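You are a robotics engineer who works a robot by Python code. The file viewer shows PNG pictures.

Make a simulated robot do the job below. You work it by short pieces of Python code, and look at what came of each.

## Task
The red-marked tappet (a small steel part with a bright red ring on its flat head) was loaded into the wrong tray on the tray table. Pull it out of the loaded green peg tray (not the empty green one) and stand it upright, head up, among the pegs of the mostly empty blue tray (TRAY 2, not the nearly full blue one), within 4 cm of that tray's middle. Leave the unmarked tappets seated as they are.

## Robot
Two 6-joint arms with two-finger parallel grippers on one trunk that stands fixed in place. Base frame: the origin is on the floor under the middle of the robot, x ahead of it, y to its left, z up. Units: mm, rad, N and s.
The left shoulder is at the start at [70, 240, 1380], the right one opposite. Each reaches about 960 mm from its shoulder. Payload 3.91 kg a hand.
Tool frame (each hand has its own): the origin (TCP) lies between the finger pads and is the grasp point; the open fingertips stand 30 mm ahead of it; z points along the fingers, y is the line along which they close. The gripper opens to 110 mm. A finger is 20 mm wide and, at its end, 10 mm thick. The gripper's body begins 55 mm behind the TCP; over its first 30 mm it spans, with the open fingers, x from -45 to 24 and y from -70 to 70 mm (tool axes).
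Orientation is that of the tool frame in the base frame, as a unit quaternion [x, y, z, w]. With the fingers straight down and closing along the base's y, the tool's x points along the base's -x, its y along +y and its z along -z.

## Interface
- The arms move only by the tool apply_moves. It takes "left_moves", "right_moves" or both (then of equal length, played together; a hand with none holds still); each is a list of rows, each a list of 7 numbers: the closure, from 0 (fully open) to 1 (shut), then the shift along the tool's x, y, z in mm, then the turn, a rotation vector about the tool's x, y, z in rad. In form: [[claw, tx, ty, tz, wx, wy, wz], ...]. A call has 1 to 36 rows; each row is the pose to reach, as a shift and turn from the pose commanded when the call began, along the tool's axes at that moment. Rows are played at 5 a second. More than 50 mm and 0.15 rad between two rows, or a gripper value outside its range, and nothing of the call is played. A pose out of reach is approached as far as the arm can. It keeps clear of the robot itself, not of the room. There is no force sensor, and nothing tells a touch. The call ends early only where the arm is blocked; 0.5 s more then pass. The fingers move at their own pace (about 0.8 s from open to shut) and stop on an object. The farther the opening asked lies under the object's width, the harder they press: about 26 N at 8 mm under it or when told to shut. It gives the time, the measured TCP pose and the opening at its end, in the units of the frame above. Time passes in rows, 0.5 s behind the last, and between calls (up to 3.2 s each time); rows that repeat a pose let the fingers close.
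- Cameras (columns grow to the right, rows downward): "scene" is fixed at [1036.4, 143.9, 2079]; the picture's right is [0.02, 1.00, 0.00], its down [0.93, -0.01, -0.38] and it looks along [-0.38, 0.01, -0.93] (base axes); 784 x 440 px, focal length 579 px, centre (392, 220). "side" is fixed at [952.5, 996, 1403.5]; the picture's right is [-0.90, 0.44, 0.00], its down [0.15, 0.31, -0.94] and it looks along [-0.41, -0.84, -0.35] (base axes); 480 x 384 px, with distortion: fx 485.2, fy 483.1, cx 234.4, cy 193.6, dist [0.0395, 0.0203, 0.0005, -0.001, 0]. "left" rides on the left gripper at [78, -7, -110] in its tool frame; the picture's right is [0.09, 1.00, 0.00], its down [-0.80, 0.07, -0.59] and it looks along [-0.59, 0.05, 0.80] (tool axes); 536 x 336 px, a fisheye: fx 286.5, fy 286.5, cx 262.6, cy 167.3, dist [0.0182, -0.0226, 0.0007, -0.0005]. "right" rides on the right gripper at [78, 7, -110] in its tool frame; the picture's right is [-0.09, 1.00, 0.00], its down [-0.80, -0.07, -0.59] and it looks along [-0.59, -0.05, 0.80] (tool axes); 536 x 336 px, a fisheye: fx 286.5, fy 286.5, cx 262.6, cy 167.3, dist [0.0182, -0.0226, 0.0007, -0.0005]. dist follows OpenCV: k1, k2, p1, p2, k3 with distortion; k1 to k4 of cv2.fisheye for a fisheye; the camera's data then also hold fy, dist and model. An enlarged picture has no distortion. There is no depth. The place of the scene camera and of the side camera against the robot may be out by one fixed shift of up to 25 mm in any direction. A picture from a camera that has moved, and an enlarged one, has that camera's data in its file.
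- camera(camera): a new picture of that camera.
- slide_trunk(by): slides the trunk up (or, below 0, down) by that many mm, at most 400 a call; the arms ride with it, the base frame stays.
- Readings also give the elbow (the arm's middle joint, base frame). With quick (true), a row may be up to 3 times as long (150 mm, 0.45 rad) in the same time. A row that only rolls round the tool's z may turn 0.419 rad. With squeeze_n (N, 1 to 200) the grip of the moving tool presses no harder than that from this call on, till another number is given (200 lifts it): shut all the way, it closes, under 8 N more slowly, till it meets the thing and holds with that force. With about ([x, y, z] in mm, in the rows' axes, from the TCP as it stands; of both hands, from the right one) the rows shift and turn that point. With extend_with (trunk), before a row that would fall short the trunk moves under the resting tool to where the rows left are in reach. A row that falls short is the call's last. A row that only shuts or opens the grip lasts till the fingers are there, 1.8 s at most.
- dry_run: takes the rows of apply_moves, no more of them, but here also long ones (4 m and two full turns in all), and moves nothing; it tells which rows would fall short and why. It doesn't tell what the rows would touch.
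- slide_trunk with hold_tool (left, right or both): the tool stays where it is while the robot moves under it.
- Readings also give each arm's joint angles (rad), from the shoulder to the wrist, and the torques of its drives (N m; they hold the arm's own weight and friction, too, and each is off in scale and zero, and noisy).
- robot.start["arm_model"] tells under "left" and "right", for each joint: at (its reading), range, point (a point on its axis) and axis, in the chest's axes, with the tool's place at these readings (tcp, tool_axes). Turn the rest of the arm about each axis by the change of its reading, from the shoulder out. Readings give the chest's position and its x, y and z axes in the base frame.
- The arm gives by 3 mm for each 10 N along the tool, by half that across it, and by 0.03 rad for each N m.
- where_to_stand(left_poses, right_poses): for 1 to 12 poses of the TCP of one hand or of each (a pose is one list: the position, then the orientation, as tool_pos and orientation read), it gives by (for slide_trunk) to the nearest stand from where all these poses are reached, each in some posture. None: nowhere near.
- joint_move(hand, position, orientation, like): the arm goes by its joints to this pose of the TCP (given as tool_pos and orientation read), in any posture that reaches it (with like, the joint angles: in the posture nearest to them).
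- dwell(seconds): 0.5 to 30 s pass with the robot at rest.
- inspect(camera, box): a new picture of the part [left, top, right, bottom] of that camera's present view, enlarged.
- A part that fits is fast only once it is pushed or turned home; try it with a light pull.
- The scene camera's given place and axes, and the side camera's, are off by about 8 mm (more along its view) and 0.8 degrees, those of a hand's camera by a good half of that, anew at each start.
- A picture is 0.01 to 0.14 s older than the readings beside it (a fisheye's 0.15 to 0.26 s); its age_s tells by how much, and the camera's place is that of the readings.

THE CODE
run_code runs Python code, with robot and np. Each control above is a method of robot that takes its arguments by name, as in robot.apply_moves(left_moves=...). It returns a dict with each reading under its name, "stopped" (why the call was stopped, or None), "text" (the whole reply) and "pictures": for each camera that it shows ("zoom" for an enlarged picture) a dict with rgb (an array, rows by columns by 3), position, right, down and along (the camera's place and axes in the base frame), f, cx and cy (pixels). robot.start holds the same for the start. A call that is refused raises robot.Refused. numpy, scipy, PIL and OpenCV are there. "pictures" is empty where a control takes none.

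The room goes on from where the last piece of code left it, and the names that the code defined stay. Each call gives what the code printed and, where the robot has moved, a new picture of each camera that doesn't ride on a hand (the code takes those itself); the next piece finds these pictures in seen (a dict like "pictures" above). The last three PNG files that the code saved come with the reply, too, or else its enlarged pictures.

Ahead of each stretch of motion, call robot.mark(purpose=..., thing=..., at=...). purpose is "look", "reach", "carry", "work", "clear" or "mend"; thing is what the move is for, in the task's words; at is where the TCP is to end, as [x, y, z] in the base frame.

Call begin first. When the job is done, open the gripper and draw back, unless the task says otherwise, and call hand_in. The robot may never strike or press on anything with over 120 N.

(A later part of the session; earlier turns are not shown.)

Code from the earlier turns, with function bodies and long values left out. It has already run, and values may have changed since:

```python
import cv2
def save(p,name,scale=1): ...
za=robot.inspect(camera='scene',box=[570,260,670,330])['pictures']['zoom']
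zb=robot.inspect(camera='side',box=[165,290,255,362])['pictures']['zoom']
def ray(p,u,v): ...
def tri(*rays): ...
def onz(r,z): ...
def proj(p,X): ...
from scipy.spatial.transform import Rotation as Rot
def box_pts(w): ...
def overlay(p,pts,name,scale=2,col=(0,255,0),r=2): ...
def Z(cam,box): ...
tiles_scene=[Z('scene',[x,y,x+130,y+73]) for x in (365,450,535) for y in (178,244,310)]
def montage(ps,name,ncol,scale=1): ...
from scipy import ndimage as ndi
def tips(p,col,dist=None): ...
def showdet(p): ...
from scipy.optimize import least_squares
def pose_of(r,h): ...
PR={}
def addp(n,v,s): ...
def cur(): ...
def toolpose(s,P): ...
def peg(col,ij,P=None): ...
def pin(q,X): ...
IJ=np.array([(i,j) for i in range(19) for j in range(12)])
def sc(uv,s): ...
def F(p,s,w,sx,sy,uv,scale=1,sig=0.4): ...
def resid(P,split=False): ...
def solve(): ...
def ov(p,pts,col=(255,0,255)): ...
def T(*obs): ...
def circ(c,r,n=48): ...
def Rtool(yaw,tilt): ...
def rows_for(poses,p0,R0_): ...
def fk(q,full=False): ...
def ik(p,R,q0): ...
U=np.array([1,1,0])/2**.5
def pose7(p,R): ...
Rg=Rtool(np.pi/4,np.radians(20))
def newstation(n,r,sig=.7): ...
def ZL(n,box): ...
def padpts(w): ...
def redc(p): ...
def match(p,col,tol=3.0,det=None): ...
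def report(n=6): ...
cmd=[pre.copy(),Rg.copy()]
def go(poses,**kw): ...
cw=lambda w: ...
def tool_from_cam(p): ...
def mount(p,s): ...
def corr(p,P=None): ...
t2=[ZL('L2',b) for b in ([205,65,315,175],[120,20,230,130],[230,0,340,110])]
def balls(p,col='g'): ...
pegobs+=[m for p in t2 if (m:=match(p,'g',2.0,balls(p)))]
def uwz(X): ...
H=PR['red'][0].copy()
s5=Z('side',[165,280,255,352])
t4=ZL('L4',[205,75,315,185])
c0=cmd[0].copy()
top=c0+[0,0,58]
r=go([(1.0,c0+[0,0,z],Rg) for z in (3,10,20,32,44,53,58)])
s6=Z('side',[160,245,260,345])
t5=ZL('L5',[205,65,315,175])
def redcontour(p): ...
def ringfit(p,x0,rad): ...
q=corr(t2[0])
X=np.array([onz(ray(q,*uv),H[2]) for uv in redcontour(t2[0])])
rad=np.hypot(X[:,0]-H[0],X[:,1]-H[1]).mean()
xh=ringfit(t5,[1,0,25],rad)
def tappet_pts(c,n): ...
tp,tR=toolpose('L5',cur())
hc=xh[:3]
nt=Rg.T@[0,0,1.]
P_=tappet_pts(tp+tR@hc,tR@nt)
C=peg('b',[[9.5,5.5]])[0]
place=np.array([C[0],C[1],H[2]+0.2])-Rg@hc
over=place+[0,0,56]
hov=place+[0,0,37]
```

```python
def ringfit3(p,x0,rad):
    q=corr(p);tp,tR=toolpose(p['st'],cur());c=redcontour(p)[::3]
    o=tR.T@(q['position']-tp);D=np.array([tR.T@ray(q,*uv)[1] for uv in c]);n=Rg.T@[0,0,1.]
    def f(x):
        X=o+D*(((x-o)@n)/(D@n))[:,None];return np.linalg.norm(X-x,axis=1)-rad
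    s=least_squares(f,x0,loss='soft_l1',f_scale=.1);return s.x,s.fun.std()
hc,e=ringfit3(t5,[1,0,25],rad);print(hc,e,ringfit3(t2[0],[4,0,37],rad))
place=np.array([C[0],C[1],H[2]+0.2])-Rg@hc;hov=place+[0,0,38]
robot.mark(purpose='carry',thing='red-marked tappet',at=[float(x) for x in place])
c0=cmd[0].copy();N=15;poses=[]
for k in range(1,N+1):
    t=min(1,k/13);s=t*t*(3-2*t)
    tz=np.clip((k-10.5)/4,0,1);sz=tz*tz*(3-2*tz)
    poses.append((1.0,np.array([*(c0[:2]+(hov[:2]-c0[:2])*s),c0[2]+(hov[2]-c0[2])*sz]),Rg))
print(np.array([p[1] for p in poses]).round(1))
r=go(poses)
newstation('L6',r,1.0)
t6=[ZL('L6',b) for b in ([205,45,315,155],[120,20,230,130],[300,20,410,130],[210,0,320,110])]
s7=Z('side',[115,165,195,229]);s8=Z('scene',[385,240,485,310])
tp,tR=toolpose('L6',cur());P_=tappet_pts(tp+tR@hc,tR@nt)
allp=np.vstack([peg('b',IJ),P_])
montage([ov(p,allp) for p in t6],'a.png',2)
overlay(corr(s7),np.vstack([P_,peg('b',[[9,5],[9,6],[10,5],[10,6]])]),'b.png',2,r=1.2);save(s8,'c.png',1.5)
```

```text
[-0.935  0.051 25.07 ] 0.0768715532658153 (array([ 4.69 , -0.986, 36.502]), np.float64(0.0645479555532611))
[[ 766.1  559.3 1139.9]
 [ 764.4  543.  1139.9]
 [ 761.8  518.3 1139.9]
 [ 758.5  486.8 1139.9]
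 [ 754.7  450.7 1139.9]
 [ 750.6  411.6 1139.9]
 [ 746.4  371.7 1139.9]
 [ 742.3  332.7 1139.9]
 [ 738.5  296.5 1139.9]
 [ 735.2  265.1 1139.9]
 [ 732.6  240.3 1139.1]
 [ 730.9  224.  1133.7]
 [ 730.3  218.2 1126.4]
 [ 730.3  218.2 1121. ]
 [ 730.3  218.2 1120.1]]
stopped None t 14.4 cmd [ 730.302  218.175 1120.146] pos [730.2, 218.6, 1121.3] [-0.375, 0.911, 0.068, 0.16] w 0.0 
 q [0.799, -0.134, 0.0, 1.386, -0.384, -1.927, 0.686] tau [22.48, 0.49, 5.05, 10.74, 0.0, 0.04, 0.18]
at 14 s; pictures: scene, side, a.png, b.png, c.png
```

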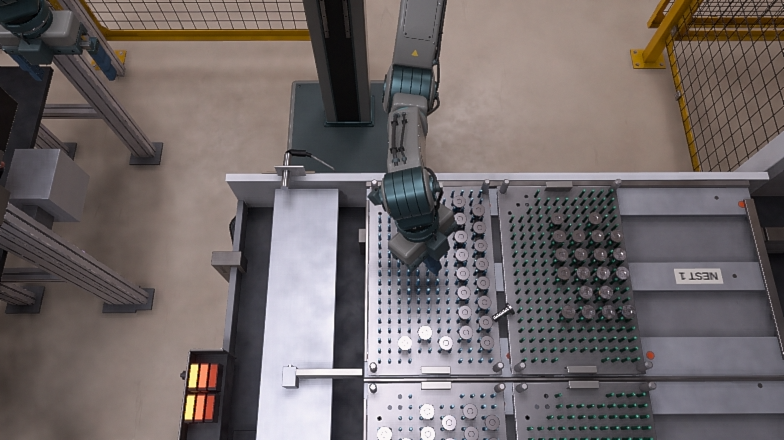

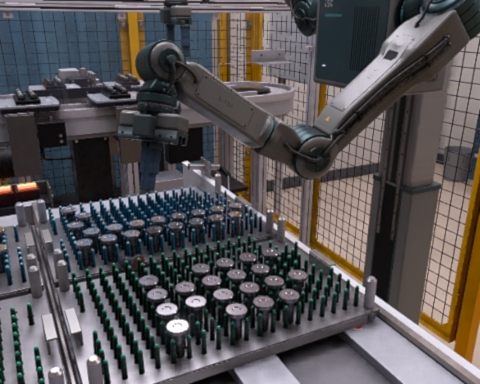

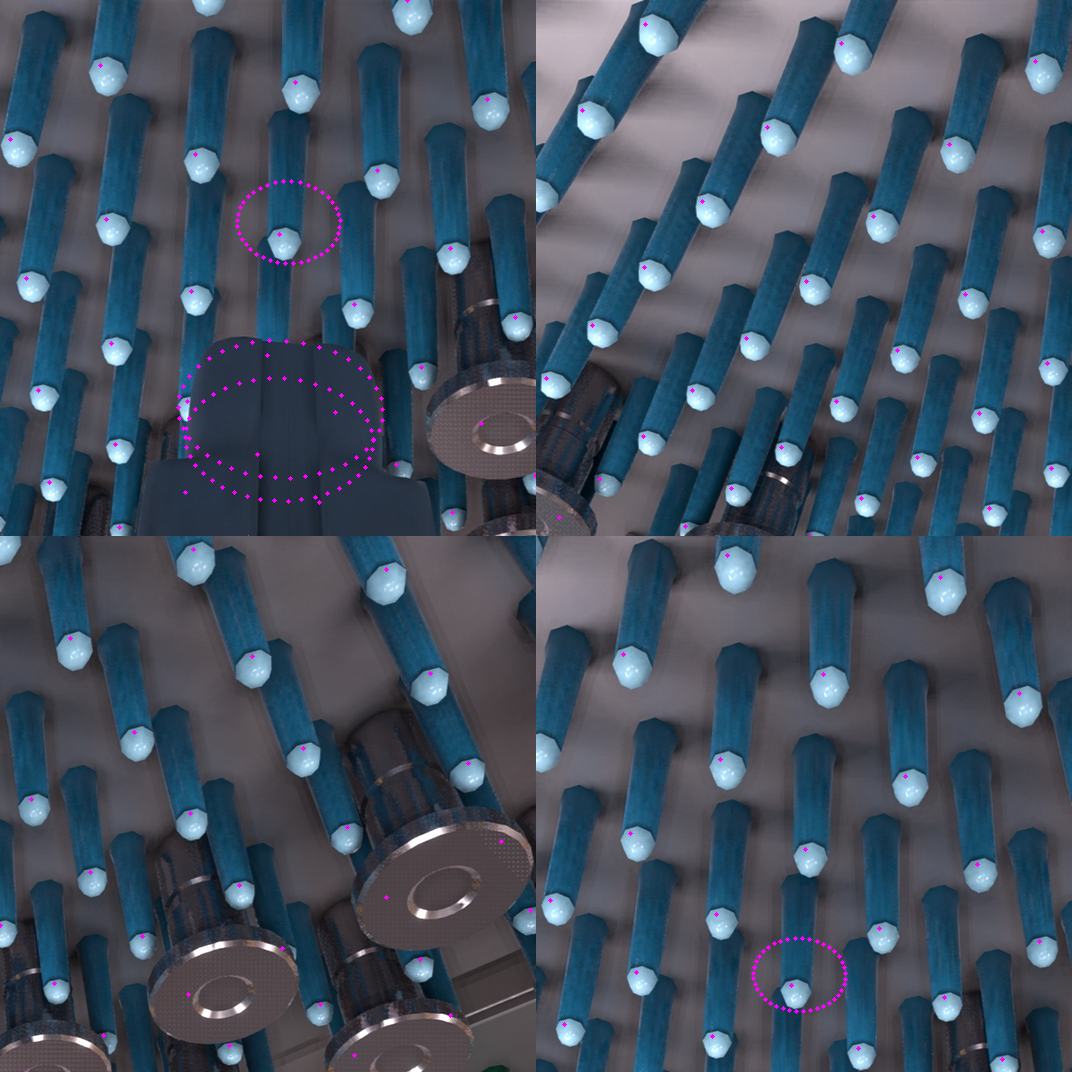

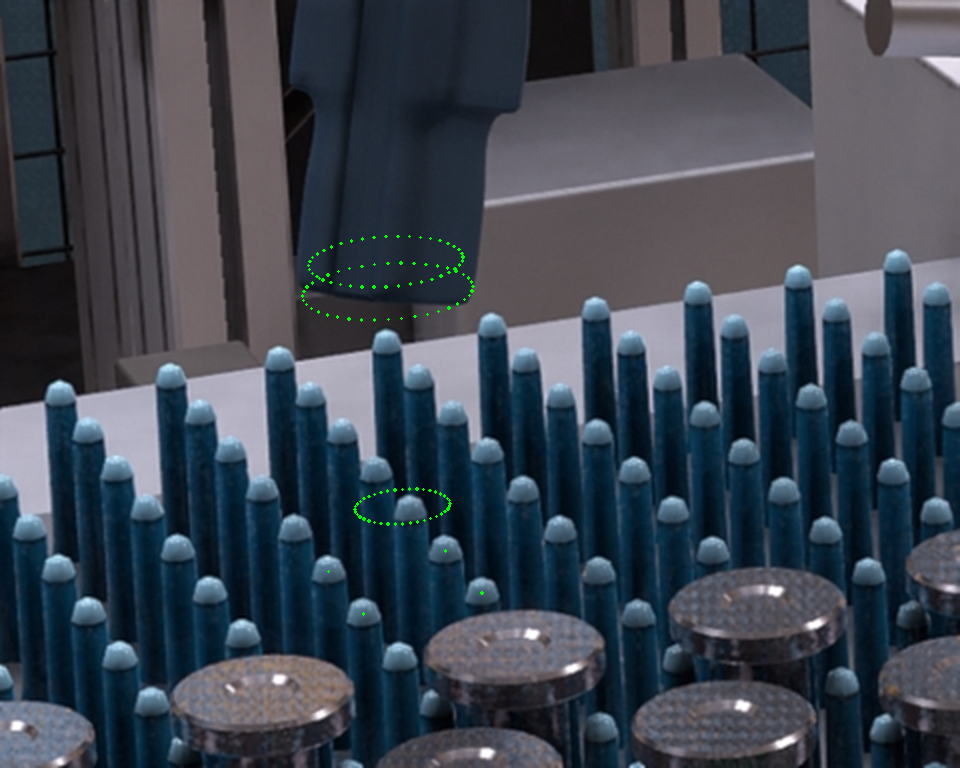

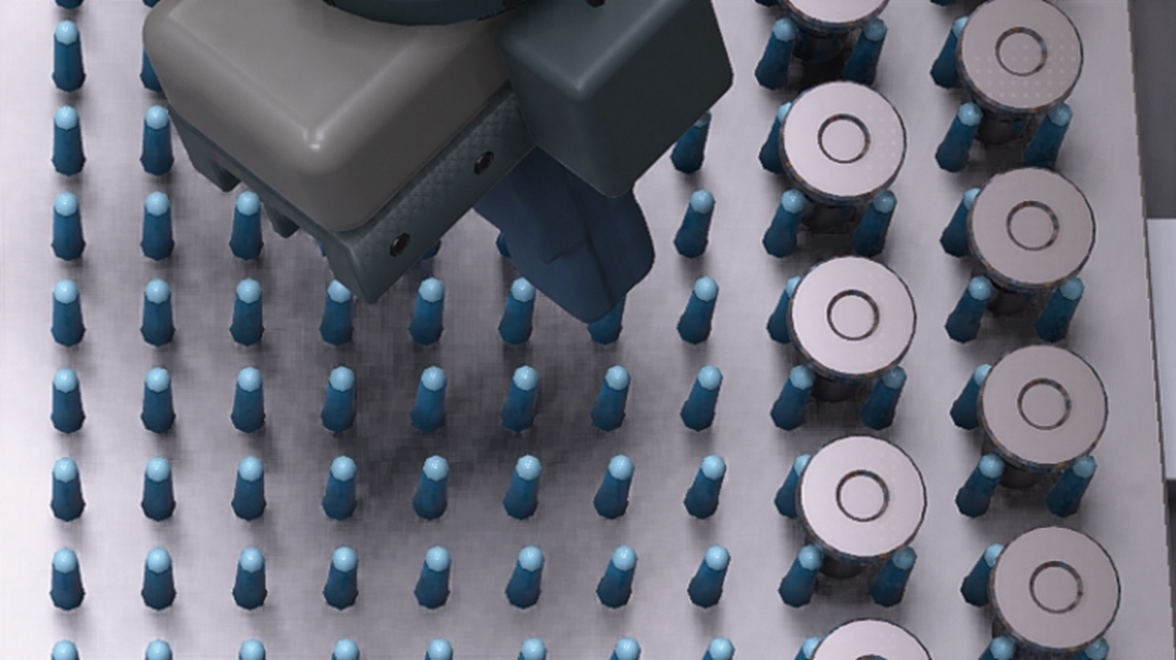

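```python
d1=Z('scene',[465,285,545,340]);d2=Z('side',[100,232,180,296]);d3=Z('scene',[440,180,680,385])
save(d1,'a.png',1.5);save(d2,'b.png',2.5);save(d3,'c.png',1.7)
```

```text
at 14 s; pictures: a.png, b.png, c.png
```

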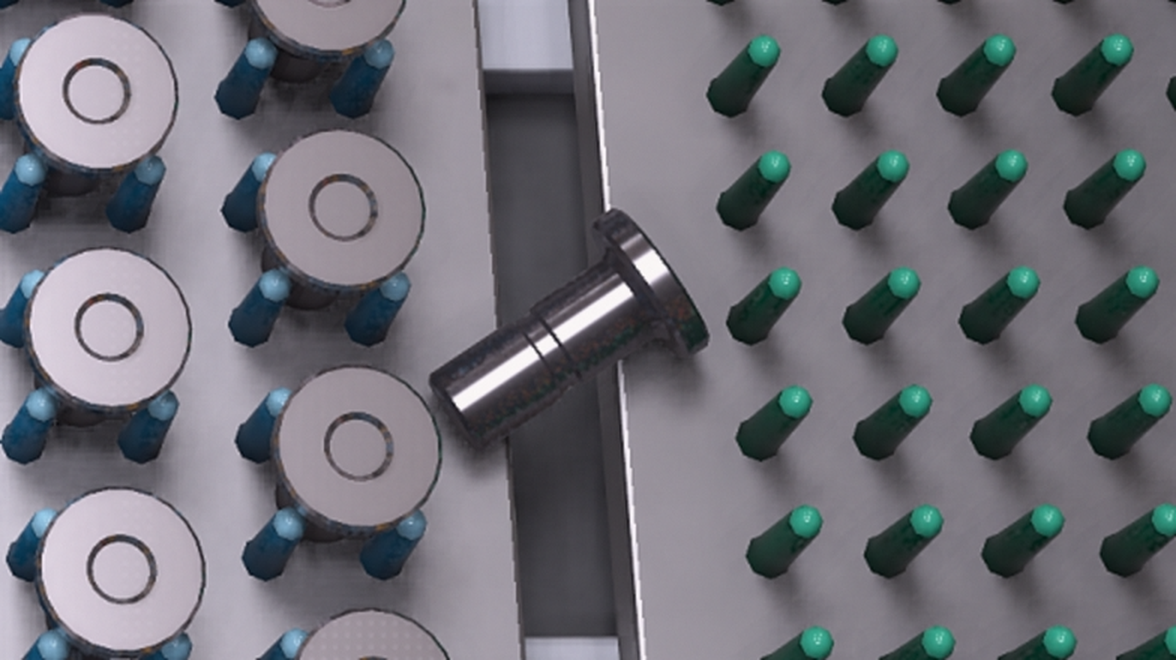

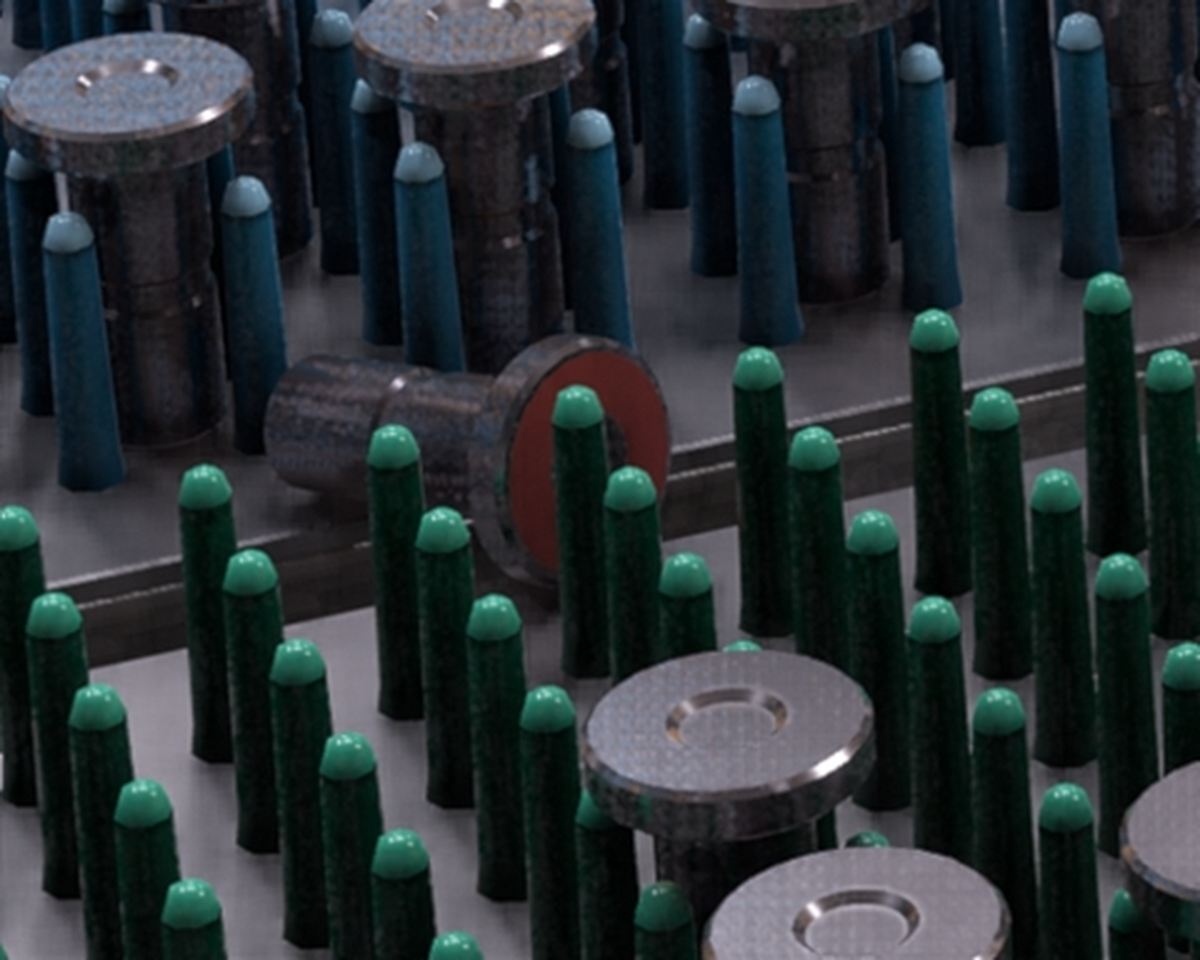

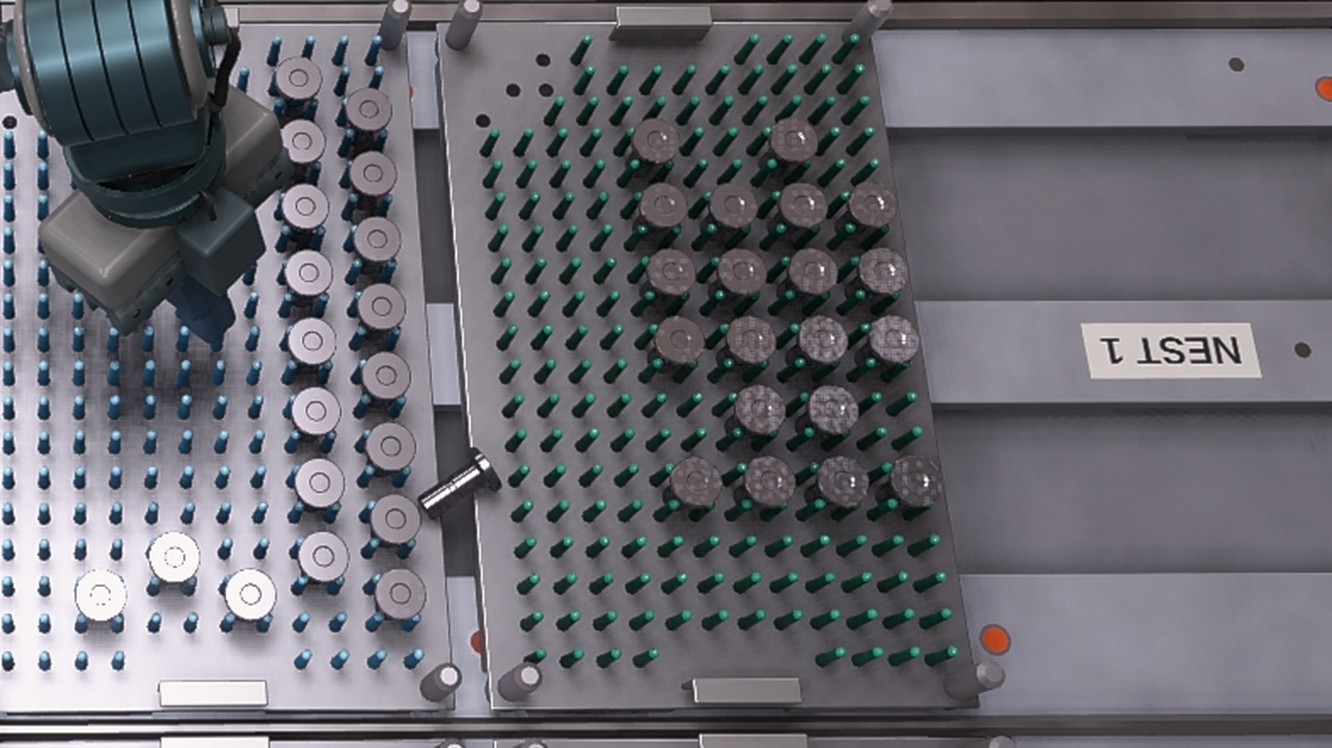

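```python
d1b=Z('scene',[465,285,545,340]);print('moved?',np.abs(d1b['rgb'].astype(int)-d1['rgb']).mean())
e1=Z('scene',[483,297,523,327]);e2=Z('side',[112,247,152,279])
save(e1,'a.png',1.5);save(e2,'b.png',2.5)
now=[Z('scene',[x,y,x+130,y+73]) for x in (365,450,535) for y in (178,244,310)]
df=[{'rgb':np.stack([cv2.cvtColor(a['rgb'],cv2.COLOR_RGB2GRAY),cv2.cvtColor(b['rgb'],cv2.COLOR_RGB2GRAY),cv2.cvtColor(b['rgb'],cv2.COLOR_RGB2GRAY)],2)} for a,b in zip(tiles_scene,now)]
montage(df,'c.png',3,0.7)
print(r['chest position'],r['left_elbow'])
```

```text
moved? 0.7996637291280149
[3.8, -1.0, 1378.2] [373.5, 184.0, 1109.8]
at 14 s; pictures: a.png, b.png, c.png
```

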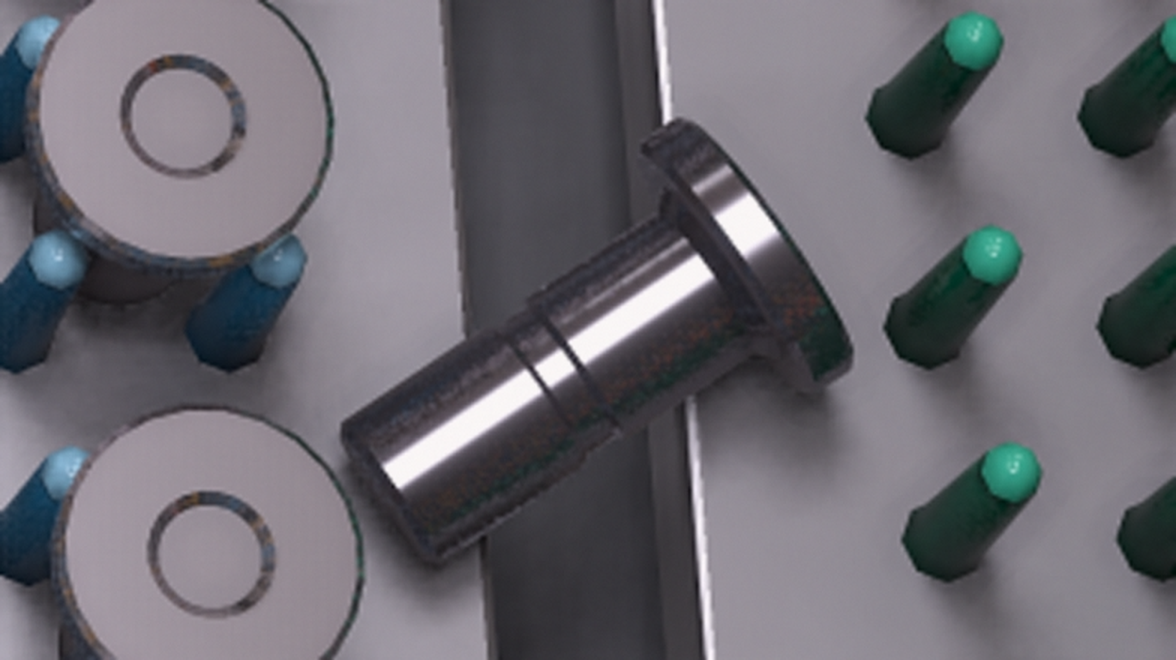

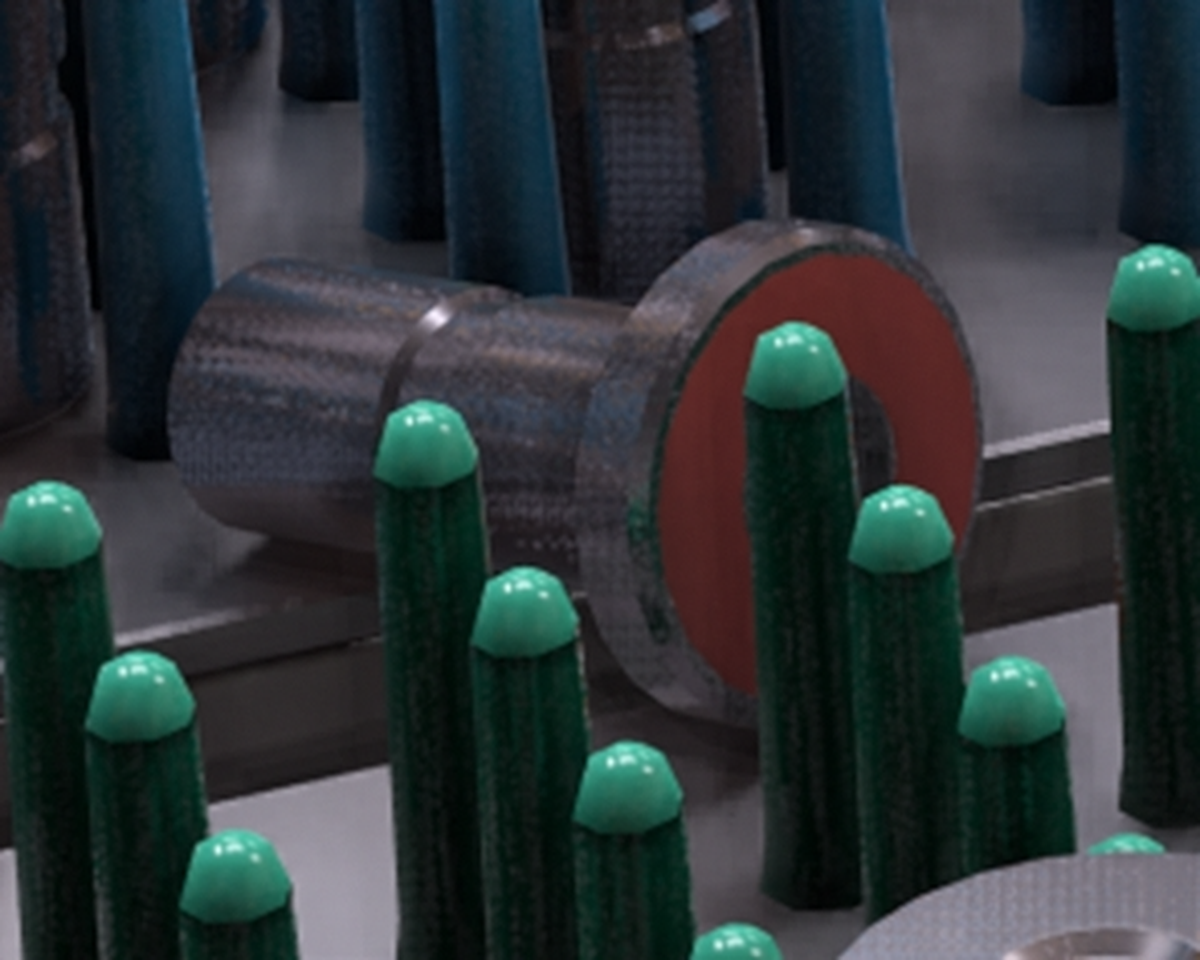

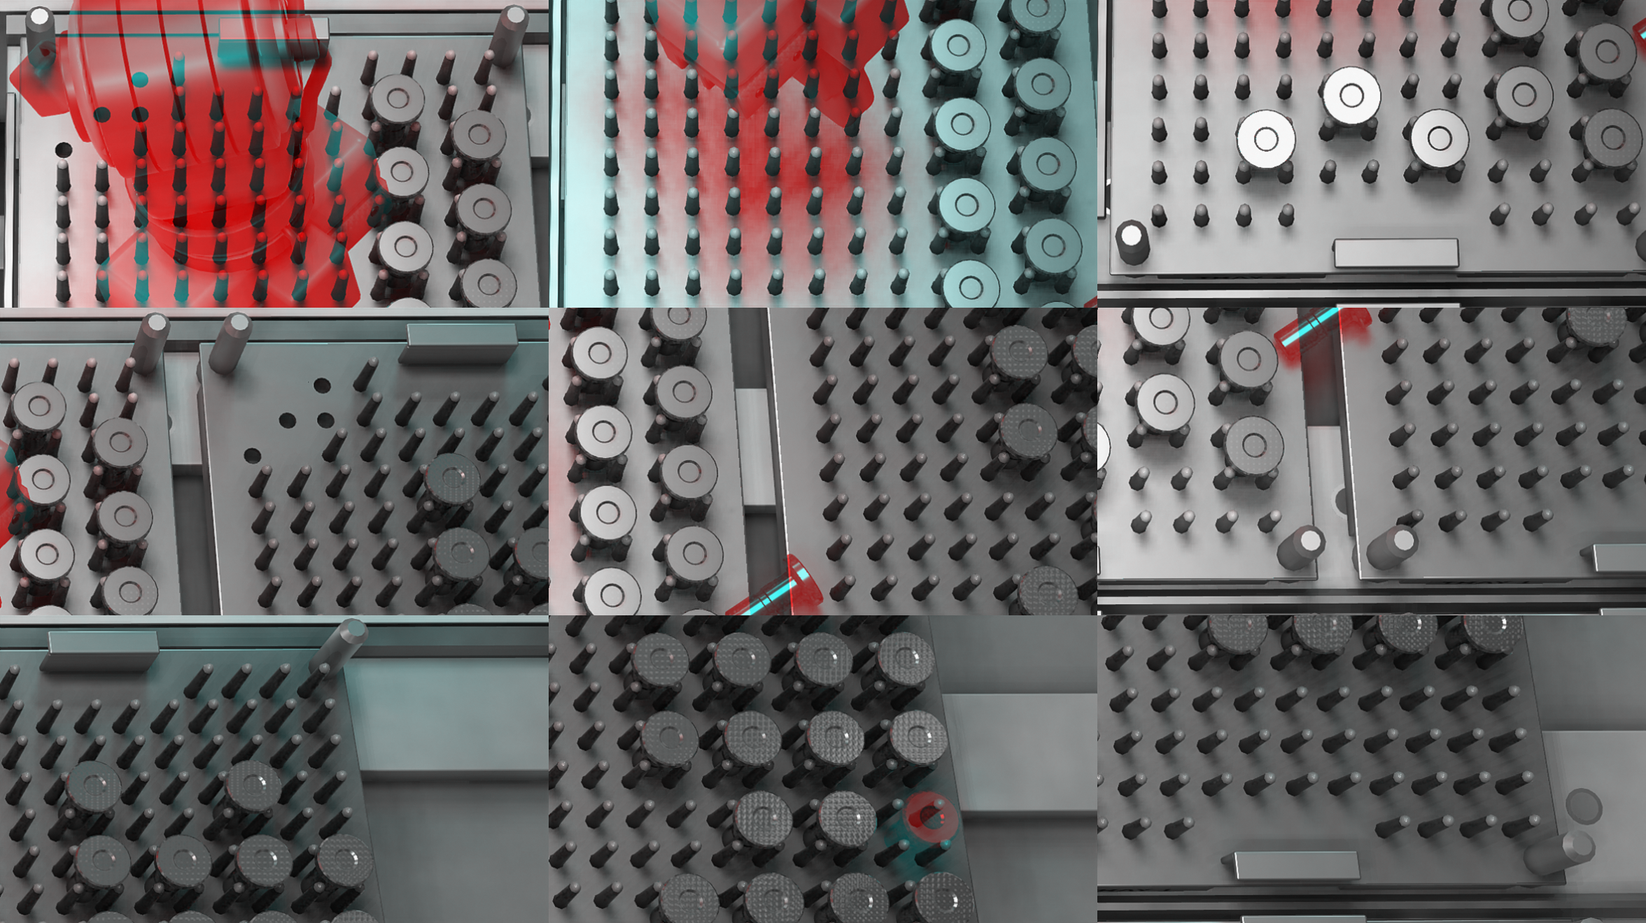

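```python
Ht,e=T((e1,(767,236),1.5),(e2,(819,478),2.5));print('top centre',Ht,e)
Hb,e=T((e1,(386,500),1.5),(e2,(258,396),2.5));print('stem end',Hb,e,np.linalg.norm(Ht-Hb))
ax=(Ht-Hb)/np.linalg.norm(Ht-Hb);print(ax)
def tappet_pts(c,n,N=40):
    e1_=np.cross(n,[0.3,1,0.2]);e1_/=np.linalg.norm(e1_);e2_=np.cross(n,e1_);t=np.linspace(0,2*np.pi,N,endpoint=False)[:,None]
    ring=lambda dz,r:c-n*dz+r*(np.cos(t)*e1_+np.sin(t)*e2_)
    return np.vstack([ring(0,rad),ring(4.4,12.2),ring(37.8,6.9)])
P_=tappet_pts(Ht,ax)
edge=np.array([[x,y,1020.1] for x in np.arange(780,850,2) for y in (344.9,361.9)])
overlay(corr(e1),np.vstack([P_,edge]),'a.png',1.5,r=1.5);overlay(corr(e2),P_,'b.png',2.5,r=1.5)
print(peg('g',[[13,0],[14,0],[15,0]]),peg('b',[[14,11],[15,11]]))
```

```text
top centre [ 795.374  367.628 1032.823] [0.029562809888430613, 0.029562809888584975]
stem end [ 815.946  335.413 1026.619] [0.09845578490103962, 0.09845578490096059] 38.72269657632703
[-0.531  0.832  0.16 ]
[[ 800.088  382.812 1047.264]
 [ 818.064  382.804 1047.264]
 [ 836.039  382.796 1047.264]] [[ 817.937  323.683 1047.494]
 [ 835.913  323.666 1047.494]]
at 14 s; pictures: a.png, b.png
```

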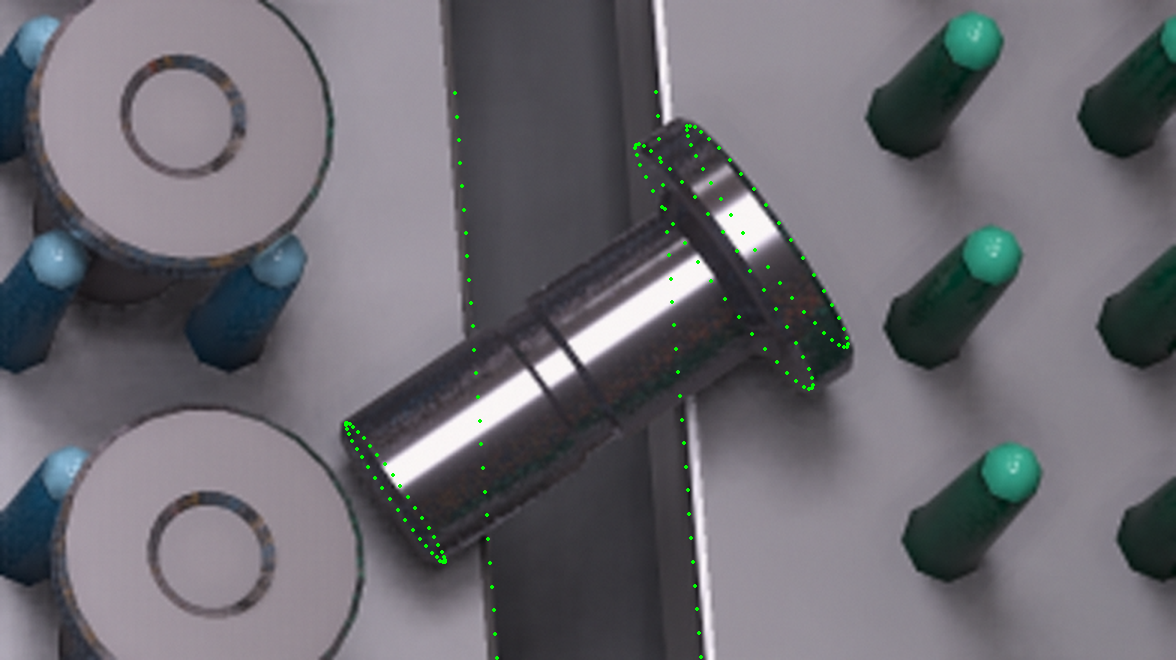

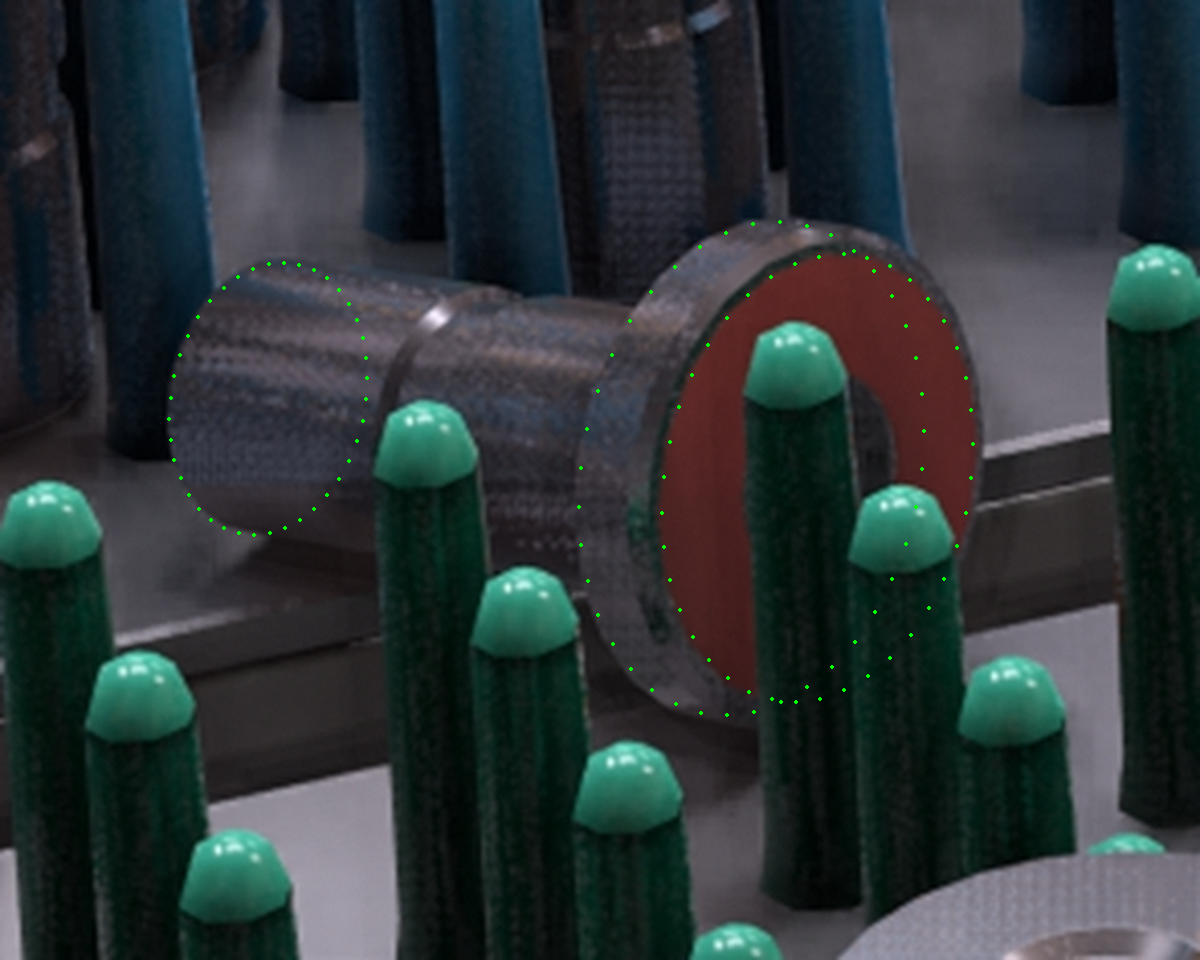

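```python
p1=Z('scene',[225,160,385,290]);p2=Z('scene',[225,290,385,420]);p3=Z('side',[140,150,260,215]);
p4=Z('right',[400,65,500,165]);p4['st']='R0'
save(p1,'a.png',1.5);save(p3,'b.png',2.5);save(p4,'c.png',2)
```

```text
at 14 s; pictures: a.png, b.png, c.png
```

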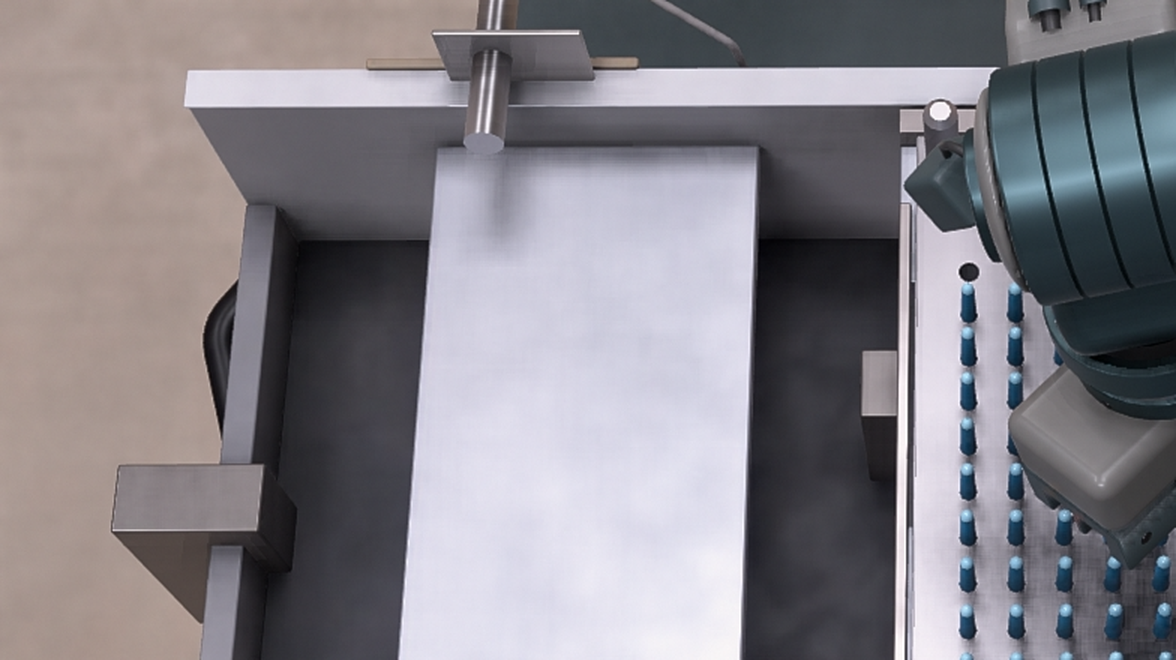

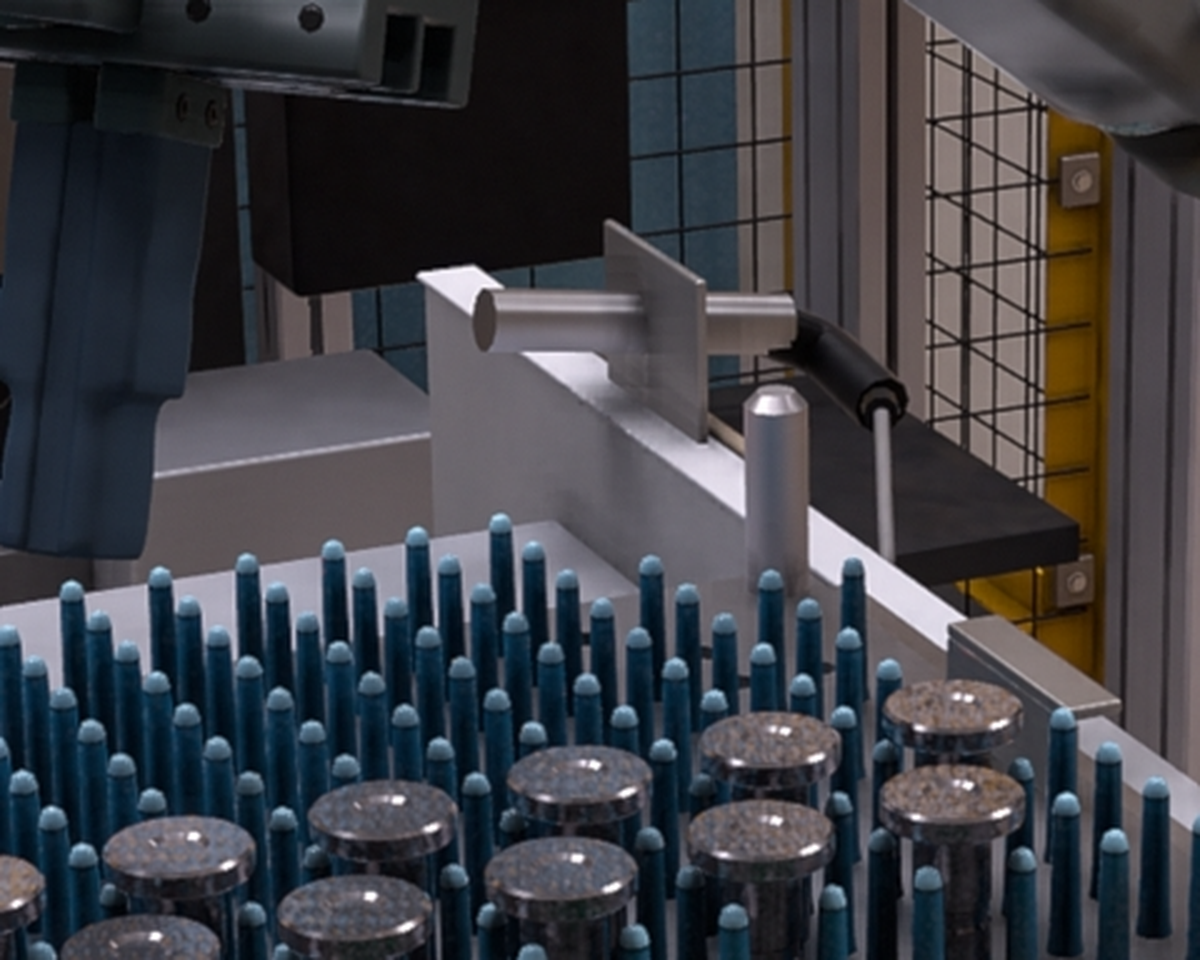

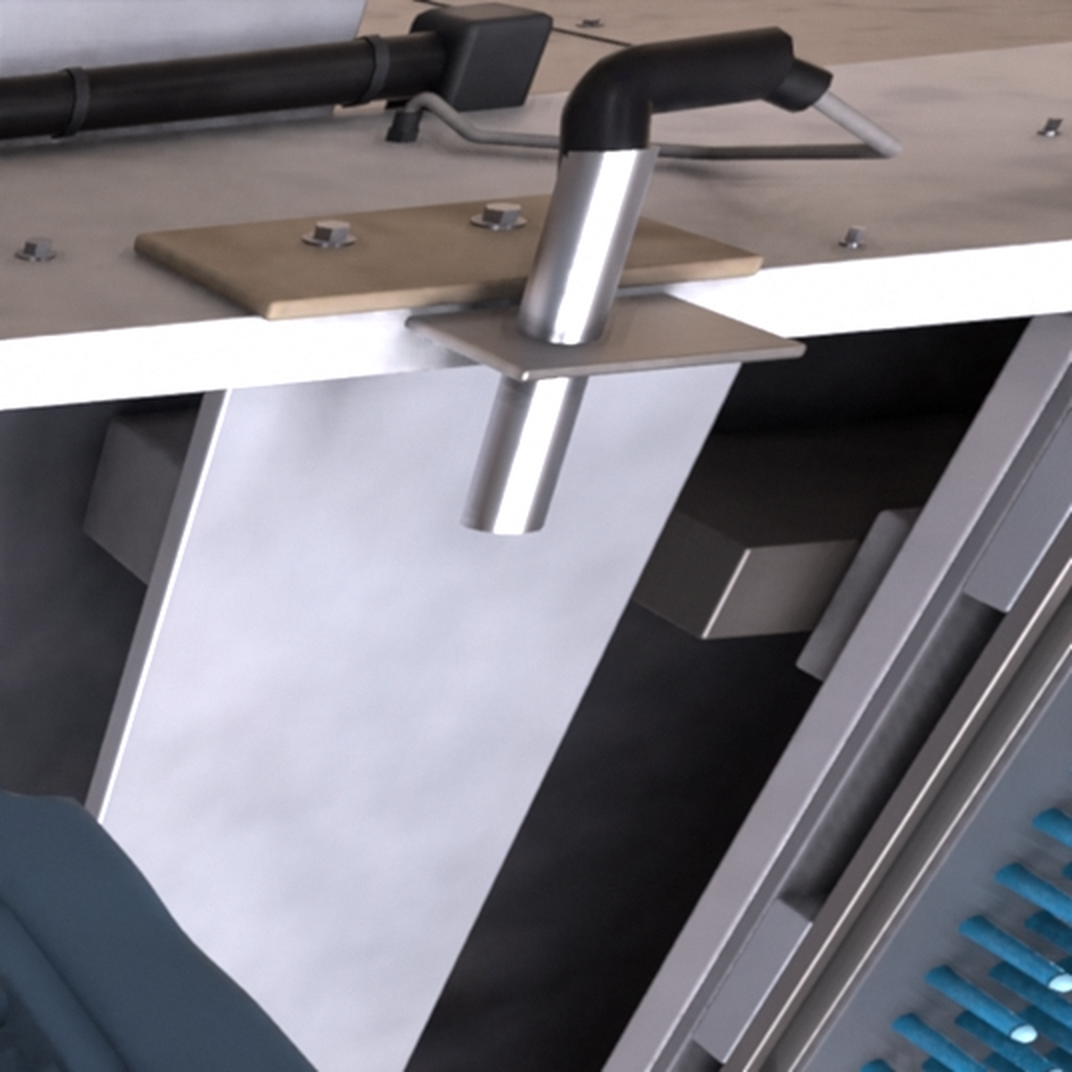

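```python
Cn,e=T((p1,(438,147),1.5),(p3,(556,521),2.5));print('plate corner',Cn,e)
print('wall top',T((p1,(186,107),1.5),(p3,(417,273),2.5)),'sensor tip',T((p1,(483,143),1.5),(p3,(484,320),2.5)))
q=corr(p1)
for uv in [(438,147),(759,146),(400,659),(744,659)]: print(onz(ray(q,*sc(uv,1.5)),Cn[2]))
print('far edge from side',[onz(ray(corr(p3),*sc(uv,2.5)),Cn[2]) for uv in [(556,521),(200,574),(5,603)]])
print('from right cam',[onz(ray(corr(p4),*sc(uv,2)),Cn[2]) for uv in [(227,392),(102,820),(742,365),(408,1070)]])
save(p2,'a.png',1.5)
save(Z('side',[20,165,140,235]),'b.png',2.5)
```

```text
plate corner [520.131 -96.798 961.268] [0.214823776090525, 0.21482377609046668]
wall top (array([ 521.046, -191.113, 1002.359]), [0.028121730350567566, 0.028121730350552532]) sensor tip (array([ 549.895,  -64.679, 1028.428]), [0.10106333154200134, 0.10106333154198256])
[520.362 -96.826 961.268]
[520.533  37.334 961.268]
[740.204 -96.484 961.268]
[740.878  37.791 961.268]
far edge from side [array([519.855, -96.96 , 961.268]), array([614.425, -99.184, 961.268]), array([ 663.854, -100.368,  961.268])]
from right cam [array([533.236, -99.033, 961.268]), array([666.066, -99.068, 961.268]), array([538.387,  33.103, 961.268]), array([779.966,  31.898, 961.268])]
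at 14 s; pictures: a.png, b.png
```

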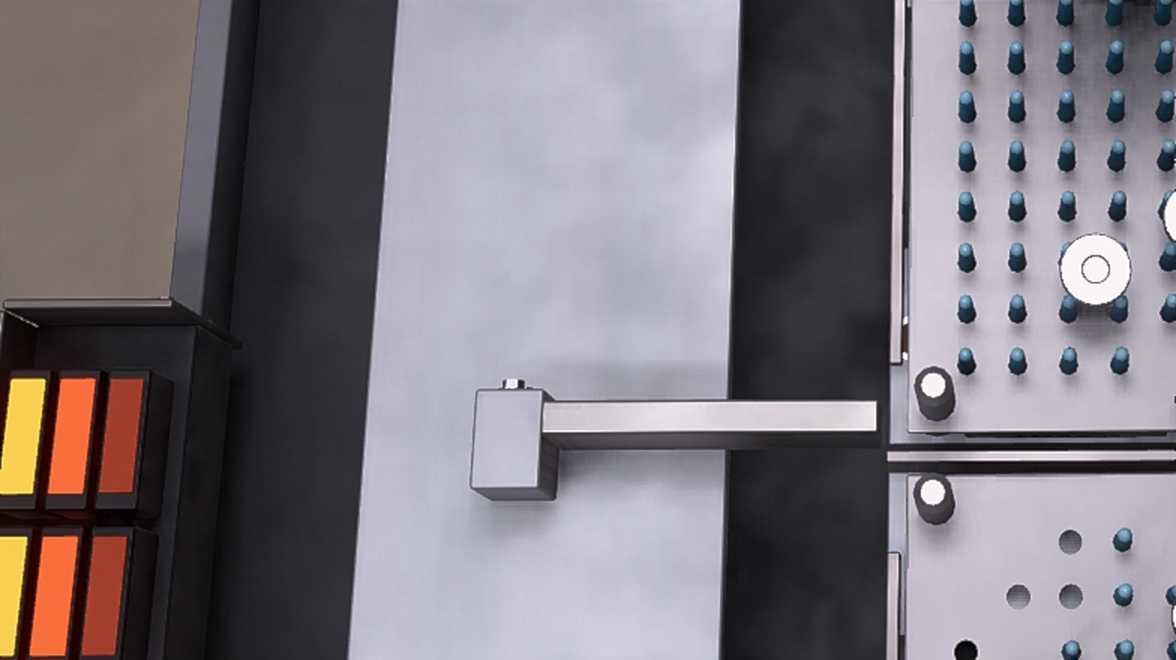

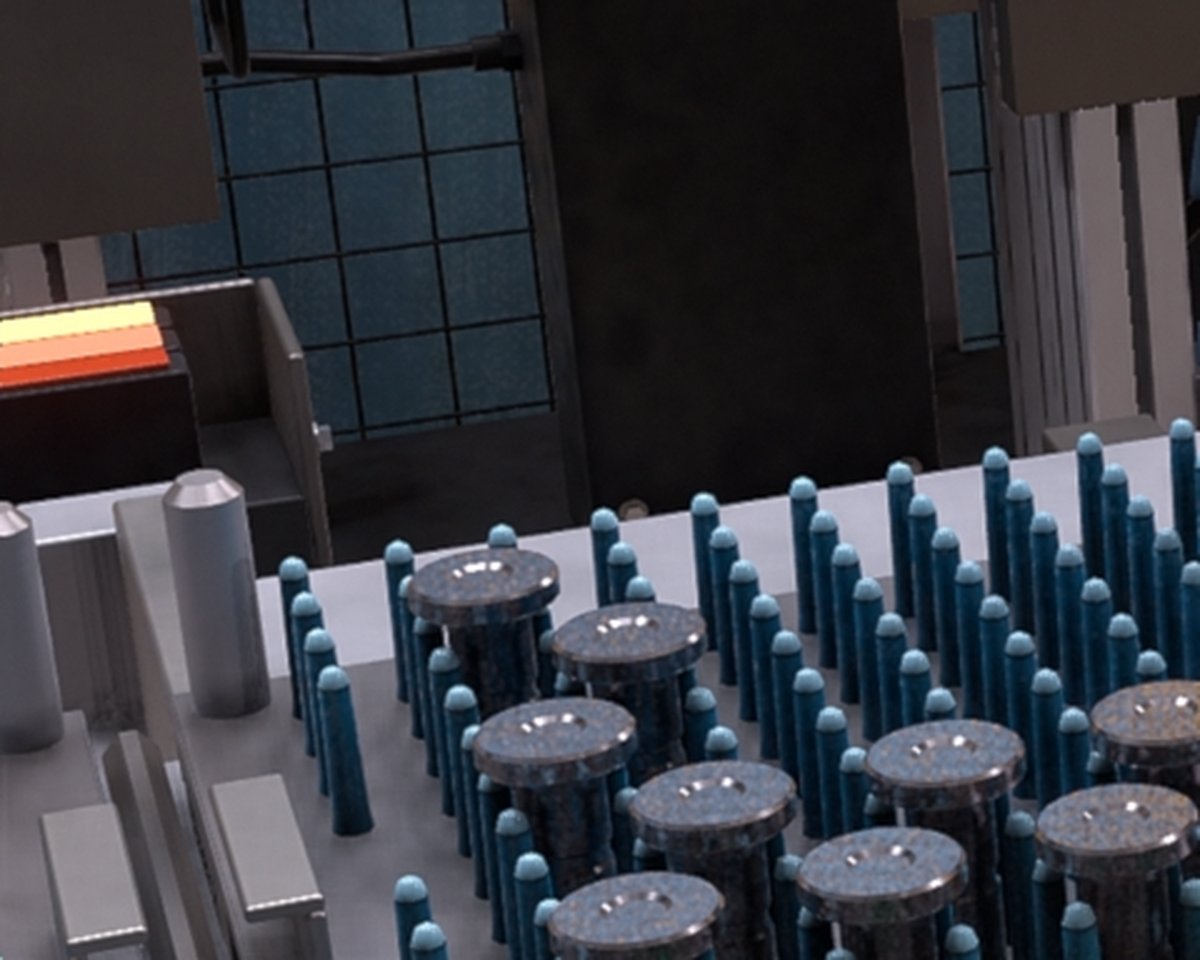

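```python
def balls(p,col='g'):
    det=tips(p,col)
    q=corr(p);out=[]
    uv,d=pin(q,peg(col,IJ))
    for u,v,A in det:
        e=np.where(d>60,np.hypot(uv[:,0]-u,uv[:,1]-v)*d/q['f'],1e9);k=e.argmin()
        X=peg(col,IJ[k])[0]-q['position'];ca=d[k]/np.linalg.norm(X)
        if A>0.55*np.pi*(2.25*q['f']/d[k])**2/ca: out.append((u,v,100))
    return np.array(out).reshape(-1,3)
pegobs+=[m for p in t6 if (m:=match(p,'b',2.8,balls(p,'b')))]
sd=solve();print({k:PR[k][0] for k in ('L6','left','b','g','z')})
Ht,e=T((e1,(767,236),1.5),(e2,(819,478),2.5));Hb,e=T((e1,(386,500),1.5),(e2,(258,396),2.5));ax=(Ht-Hb)/np.linalg.norm(Ht-Hb)
zf=T((za,(622,394),1.5),(zb,(417,669),2))[0][2];print(Ht,Hb,'floor',zf)
ah=np.array([ax[0],ax[1],0]);ah/=np.linalg.norm(ah);yaw1=np.arctan2(ah[1],ah[0]);rim=Ht-2.3*ax
R1=Rtool(yaw1,0);tip1=rim-15.8*ah;tip1[2]=zf+3;tcp1=tip1-R1@[0,0,30];print('yaw',np.degrees(yaw1),'tcp',tcp1)
qc=np.array(r['left_joint angles'])
for dz in (45,0): print(ik(tcp1+[0,0,dz],R1,qc+[0,0,0,0,0,0,1.3]))
foot_t=R1.T@(Hb-tcp1);ax_t=R1.T@ax;print('foot in tool',foot_t,'axis',ax_t)
al=np.arccos(-ax_t[2]);R2=Rtool(0,al);print(np.degrees(al),R2@ax_t)
q=corr(tiles_scene[3])
print('green post',onz(ray(q,239/0.7,(322-308)/0.7),1066.5),'post foot',onz(ray(q,222/0.7,(361-308)/0.7),zf),'corner',onz(ray(q,200/0.7,(343-308)/0.7),zf))
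print('holes',[onz(ray(q,u/0.7,(v-308)/0.7),zf).round(1) for u,v in [(322,385),(287,420),(325,420),(252,456)]],peg('g',[[0,3],[1,3],[2,2]]))
spot=np.array([568,407,zf]);tcp2=spot-R2@foot_t;print('tcp2',tcp2)
for dz in (50,0):
    qq,e=ik(tcp2+[0,0,dz],R2,[0.1,0.4,0,1.9,0,-0.4,0]);print(qq,e,[x.round() for x in fk(qq,True)[2][3:6]])
save(Z('scene',[480,165,570,225]),'a.png',1.5)
save(Z('side',[250,205,330,269]),'b.png',2.5)
```

```text
{'L6': array([-0.395, -1.29 ,  0.15 , -0.001, -0.   ,  0.001]), 'left': array([-4.101,  0.327,  2.842, -0.001,  0.   , -0.002]), 'b': array([728.012, 225.101,  -0.001]), 'g': array([728.248, 481.853,  -0.   ]), 'z': array([1047.29 ,   17.973,    0.232])}
[ 795.396  367.803 1032.853] [ 815.968  335.598 1026.65 ] floor 1019.6986428556271
yaw 122.56905563325626 tcp [ 805.124  352.575 1052.699]
(array([ 1.175,  0.157,  0.   ,  0.571,  0.061, -1.751,  2.005]), np.float64(6.101717016387727e-13))
(array([ 1.156,  0.154,  0.   ,  0.486,  0.062, -1.646,  2.003]), np.float64(3.8073564367205015e-13))
foot in tool [20.145  0.    26.049] axis [-0.987  0.    -0.16 ]
80.7807299445776 [-0.  0.  1.]
green post [ 555.046  372.163 1066.5  ] post foot [ 553.24   372.878 1019.699] corner [ 543.744  363.079 1019.699]
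holes [array([ 566. ,  419.4, 1019.7]), array([ 584. ,  401.2, 1019.7]), array([ 584. ,  419.2, 1019.7]), array([ 602.2,  383.2, 1019.7])] [[ 566.478  436.973 1047.29 ]
 [ 584.45   436.967 1047.29 ]
 [ 602.417  418.989 1047.29 ]]
tcp2 [ 545.515  407.    1043.757]
[-0.24   0.749  0.     2.098 -0.118 -0.472  0.852] 1.8504625858326935e-12 [array([  17.,  518., 1084.]), array([ 131.,  491., 1087.]), array([ 358.,  407., 1124.])]
[-0.254  0.642  0.     1.996 -0.16  -0.355  0.791] 5.018602475186001e-13 [array([   6.,  485., 1058.]), array([ 122.,  467., 1052.]), array([ 358.,  407., 1074.])]
at 14 s; pictures: a.png, b.png
```

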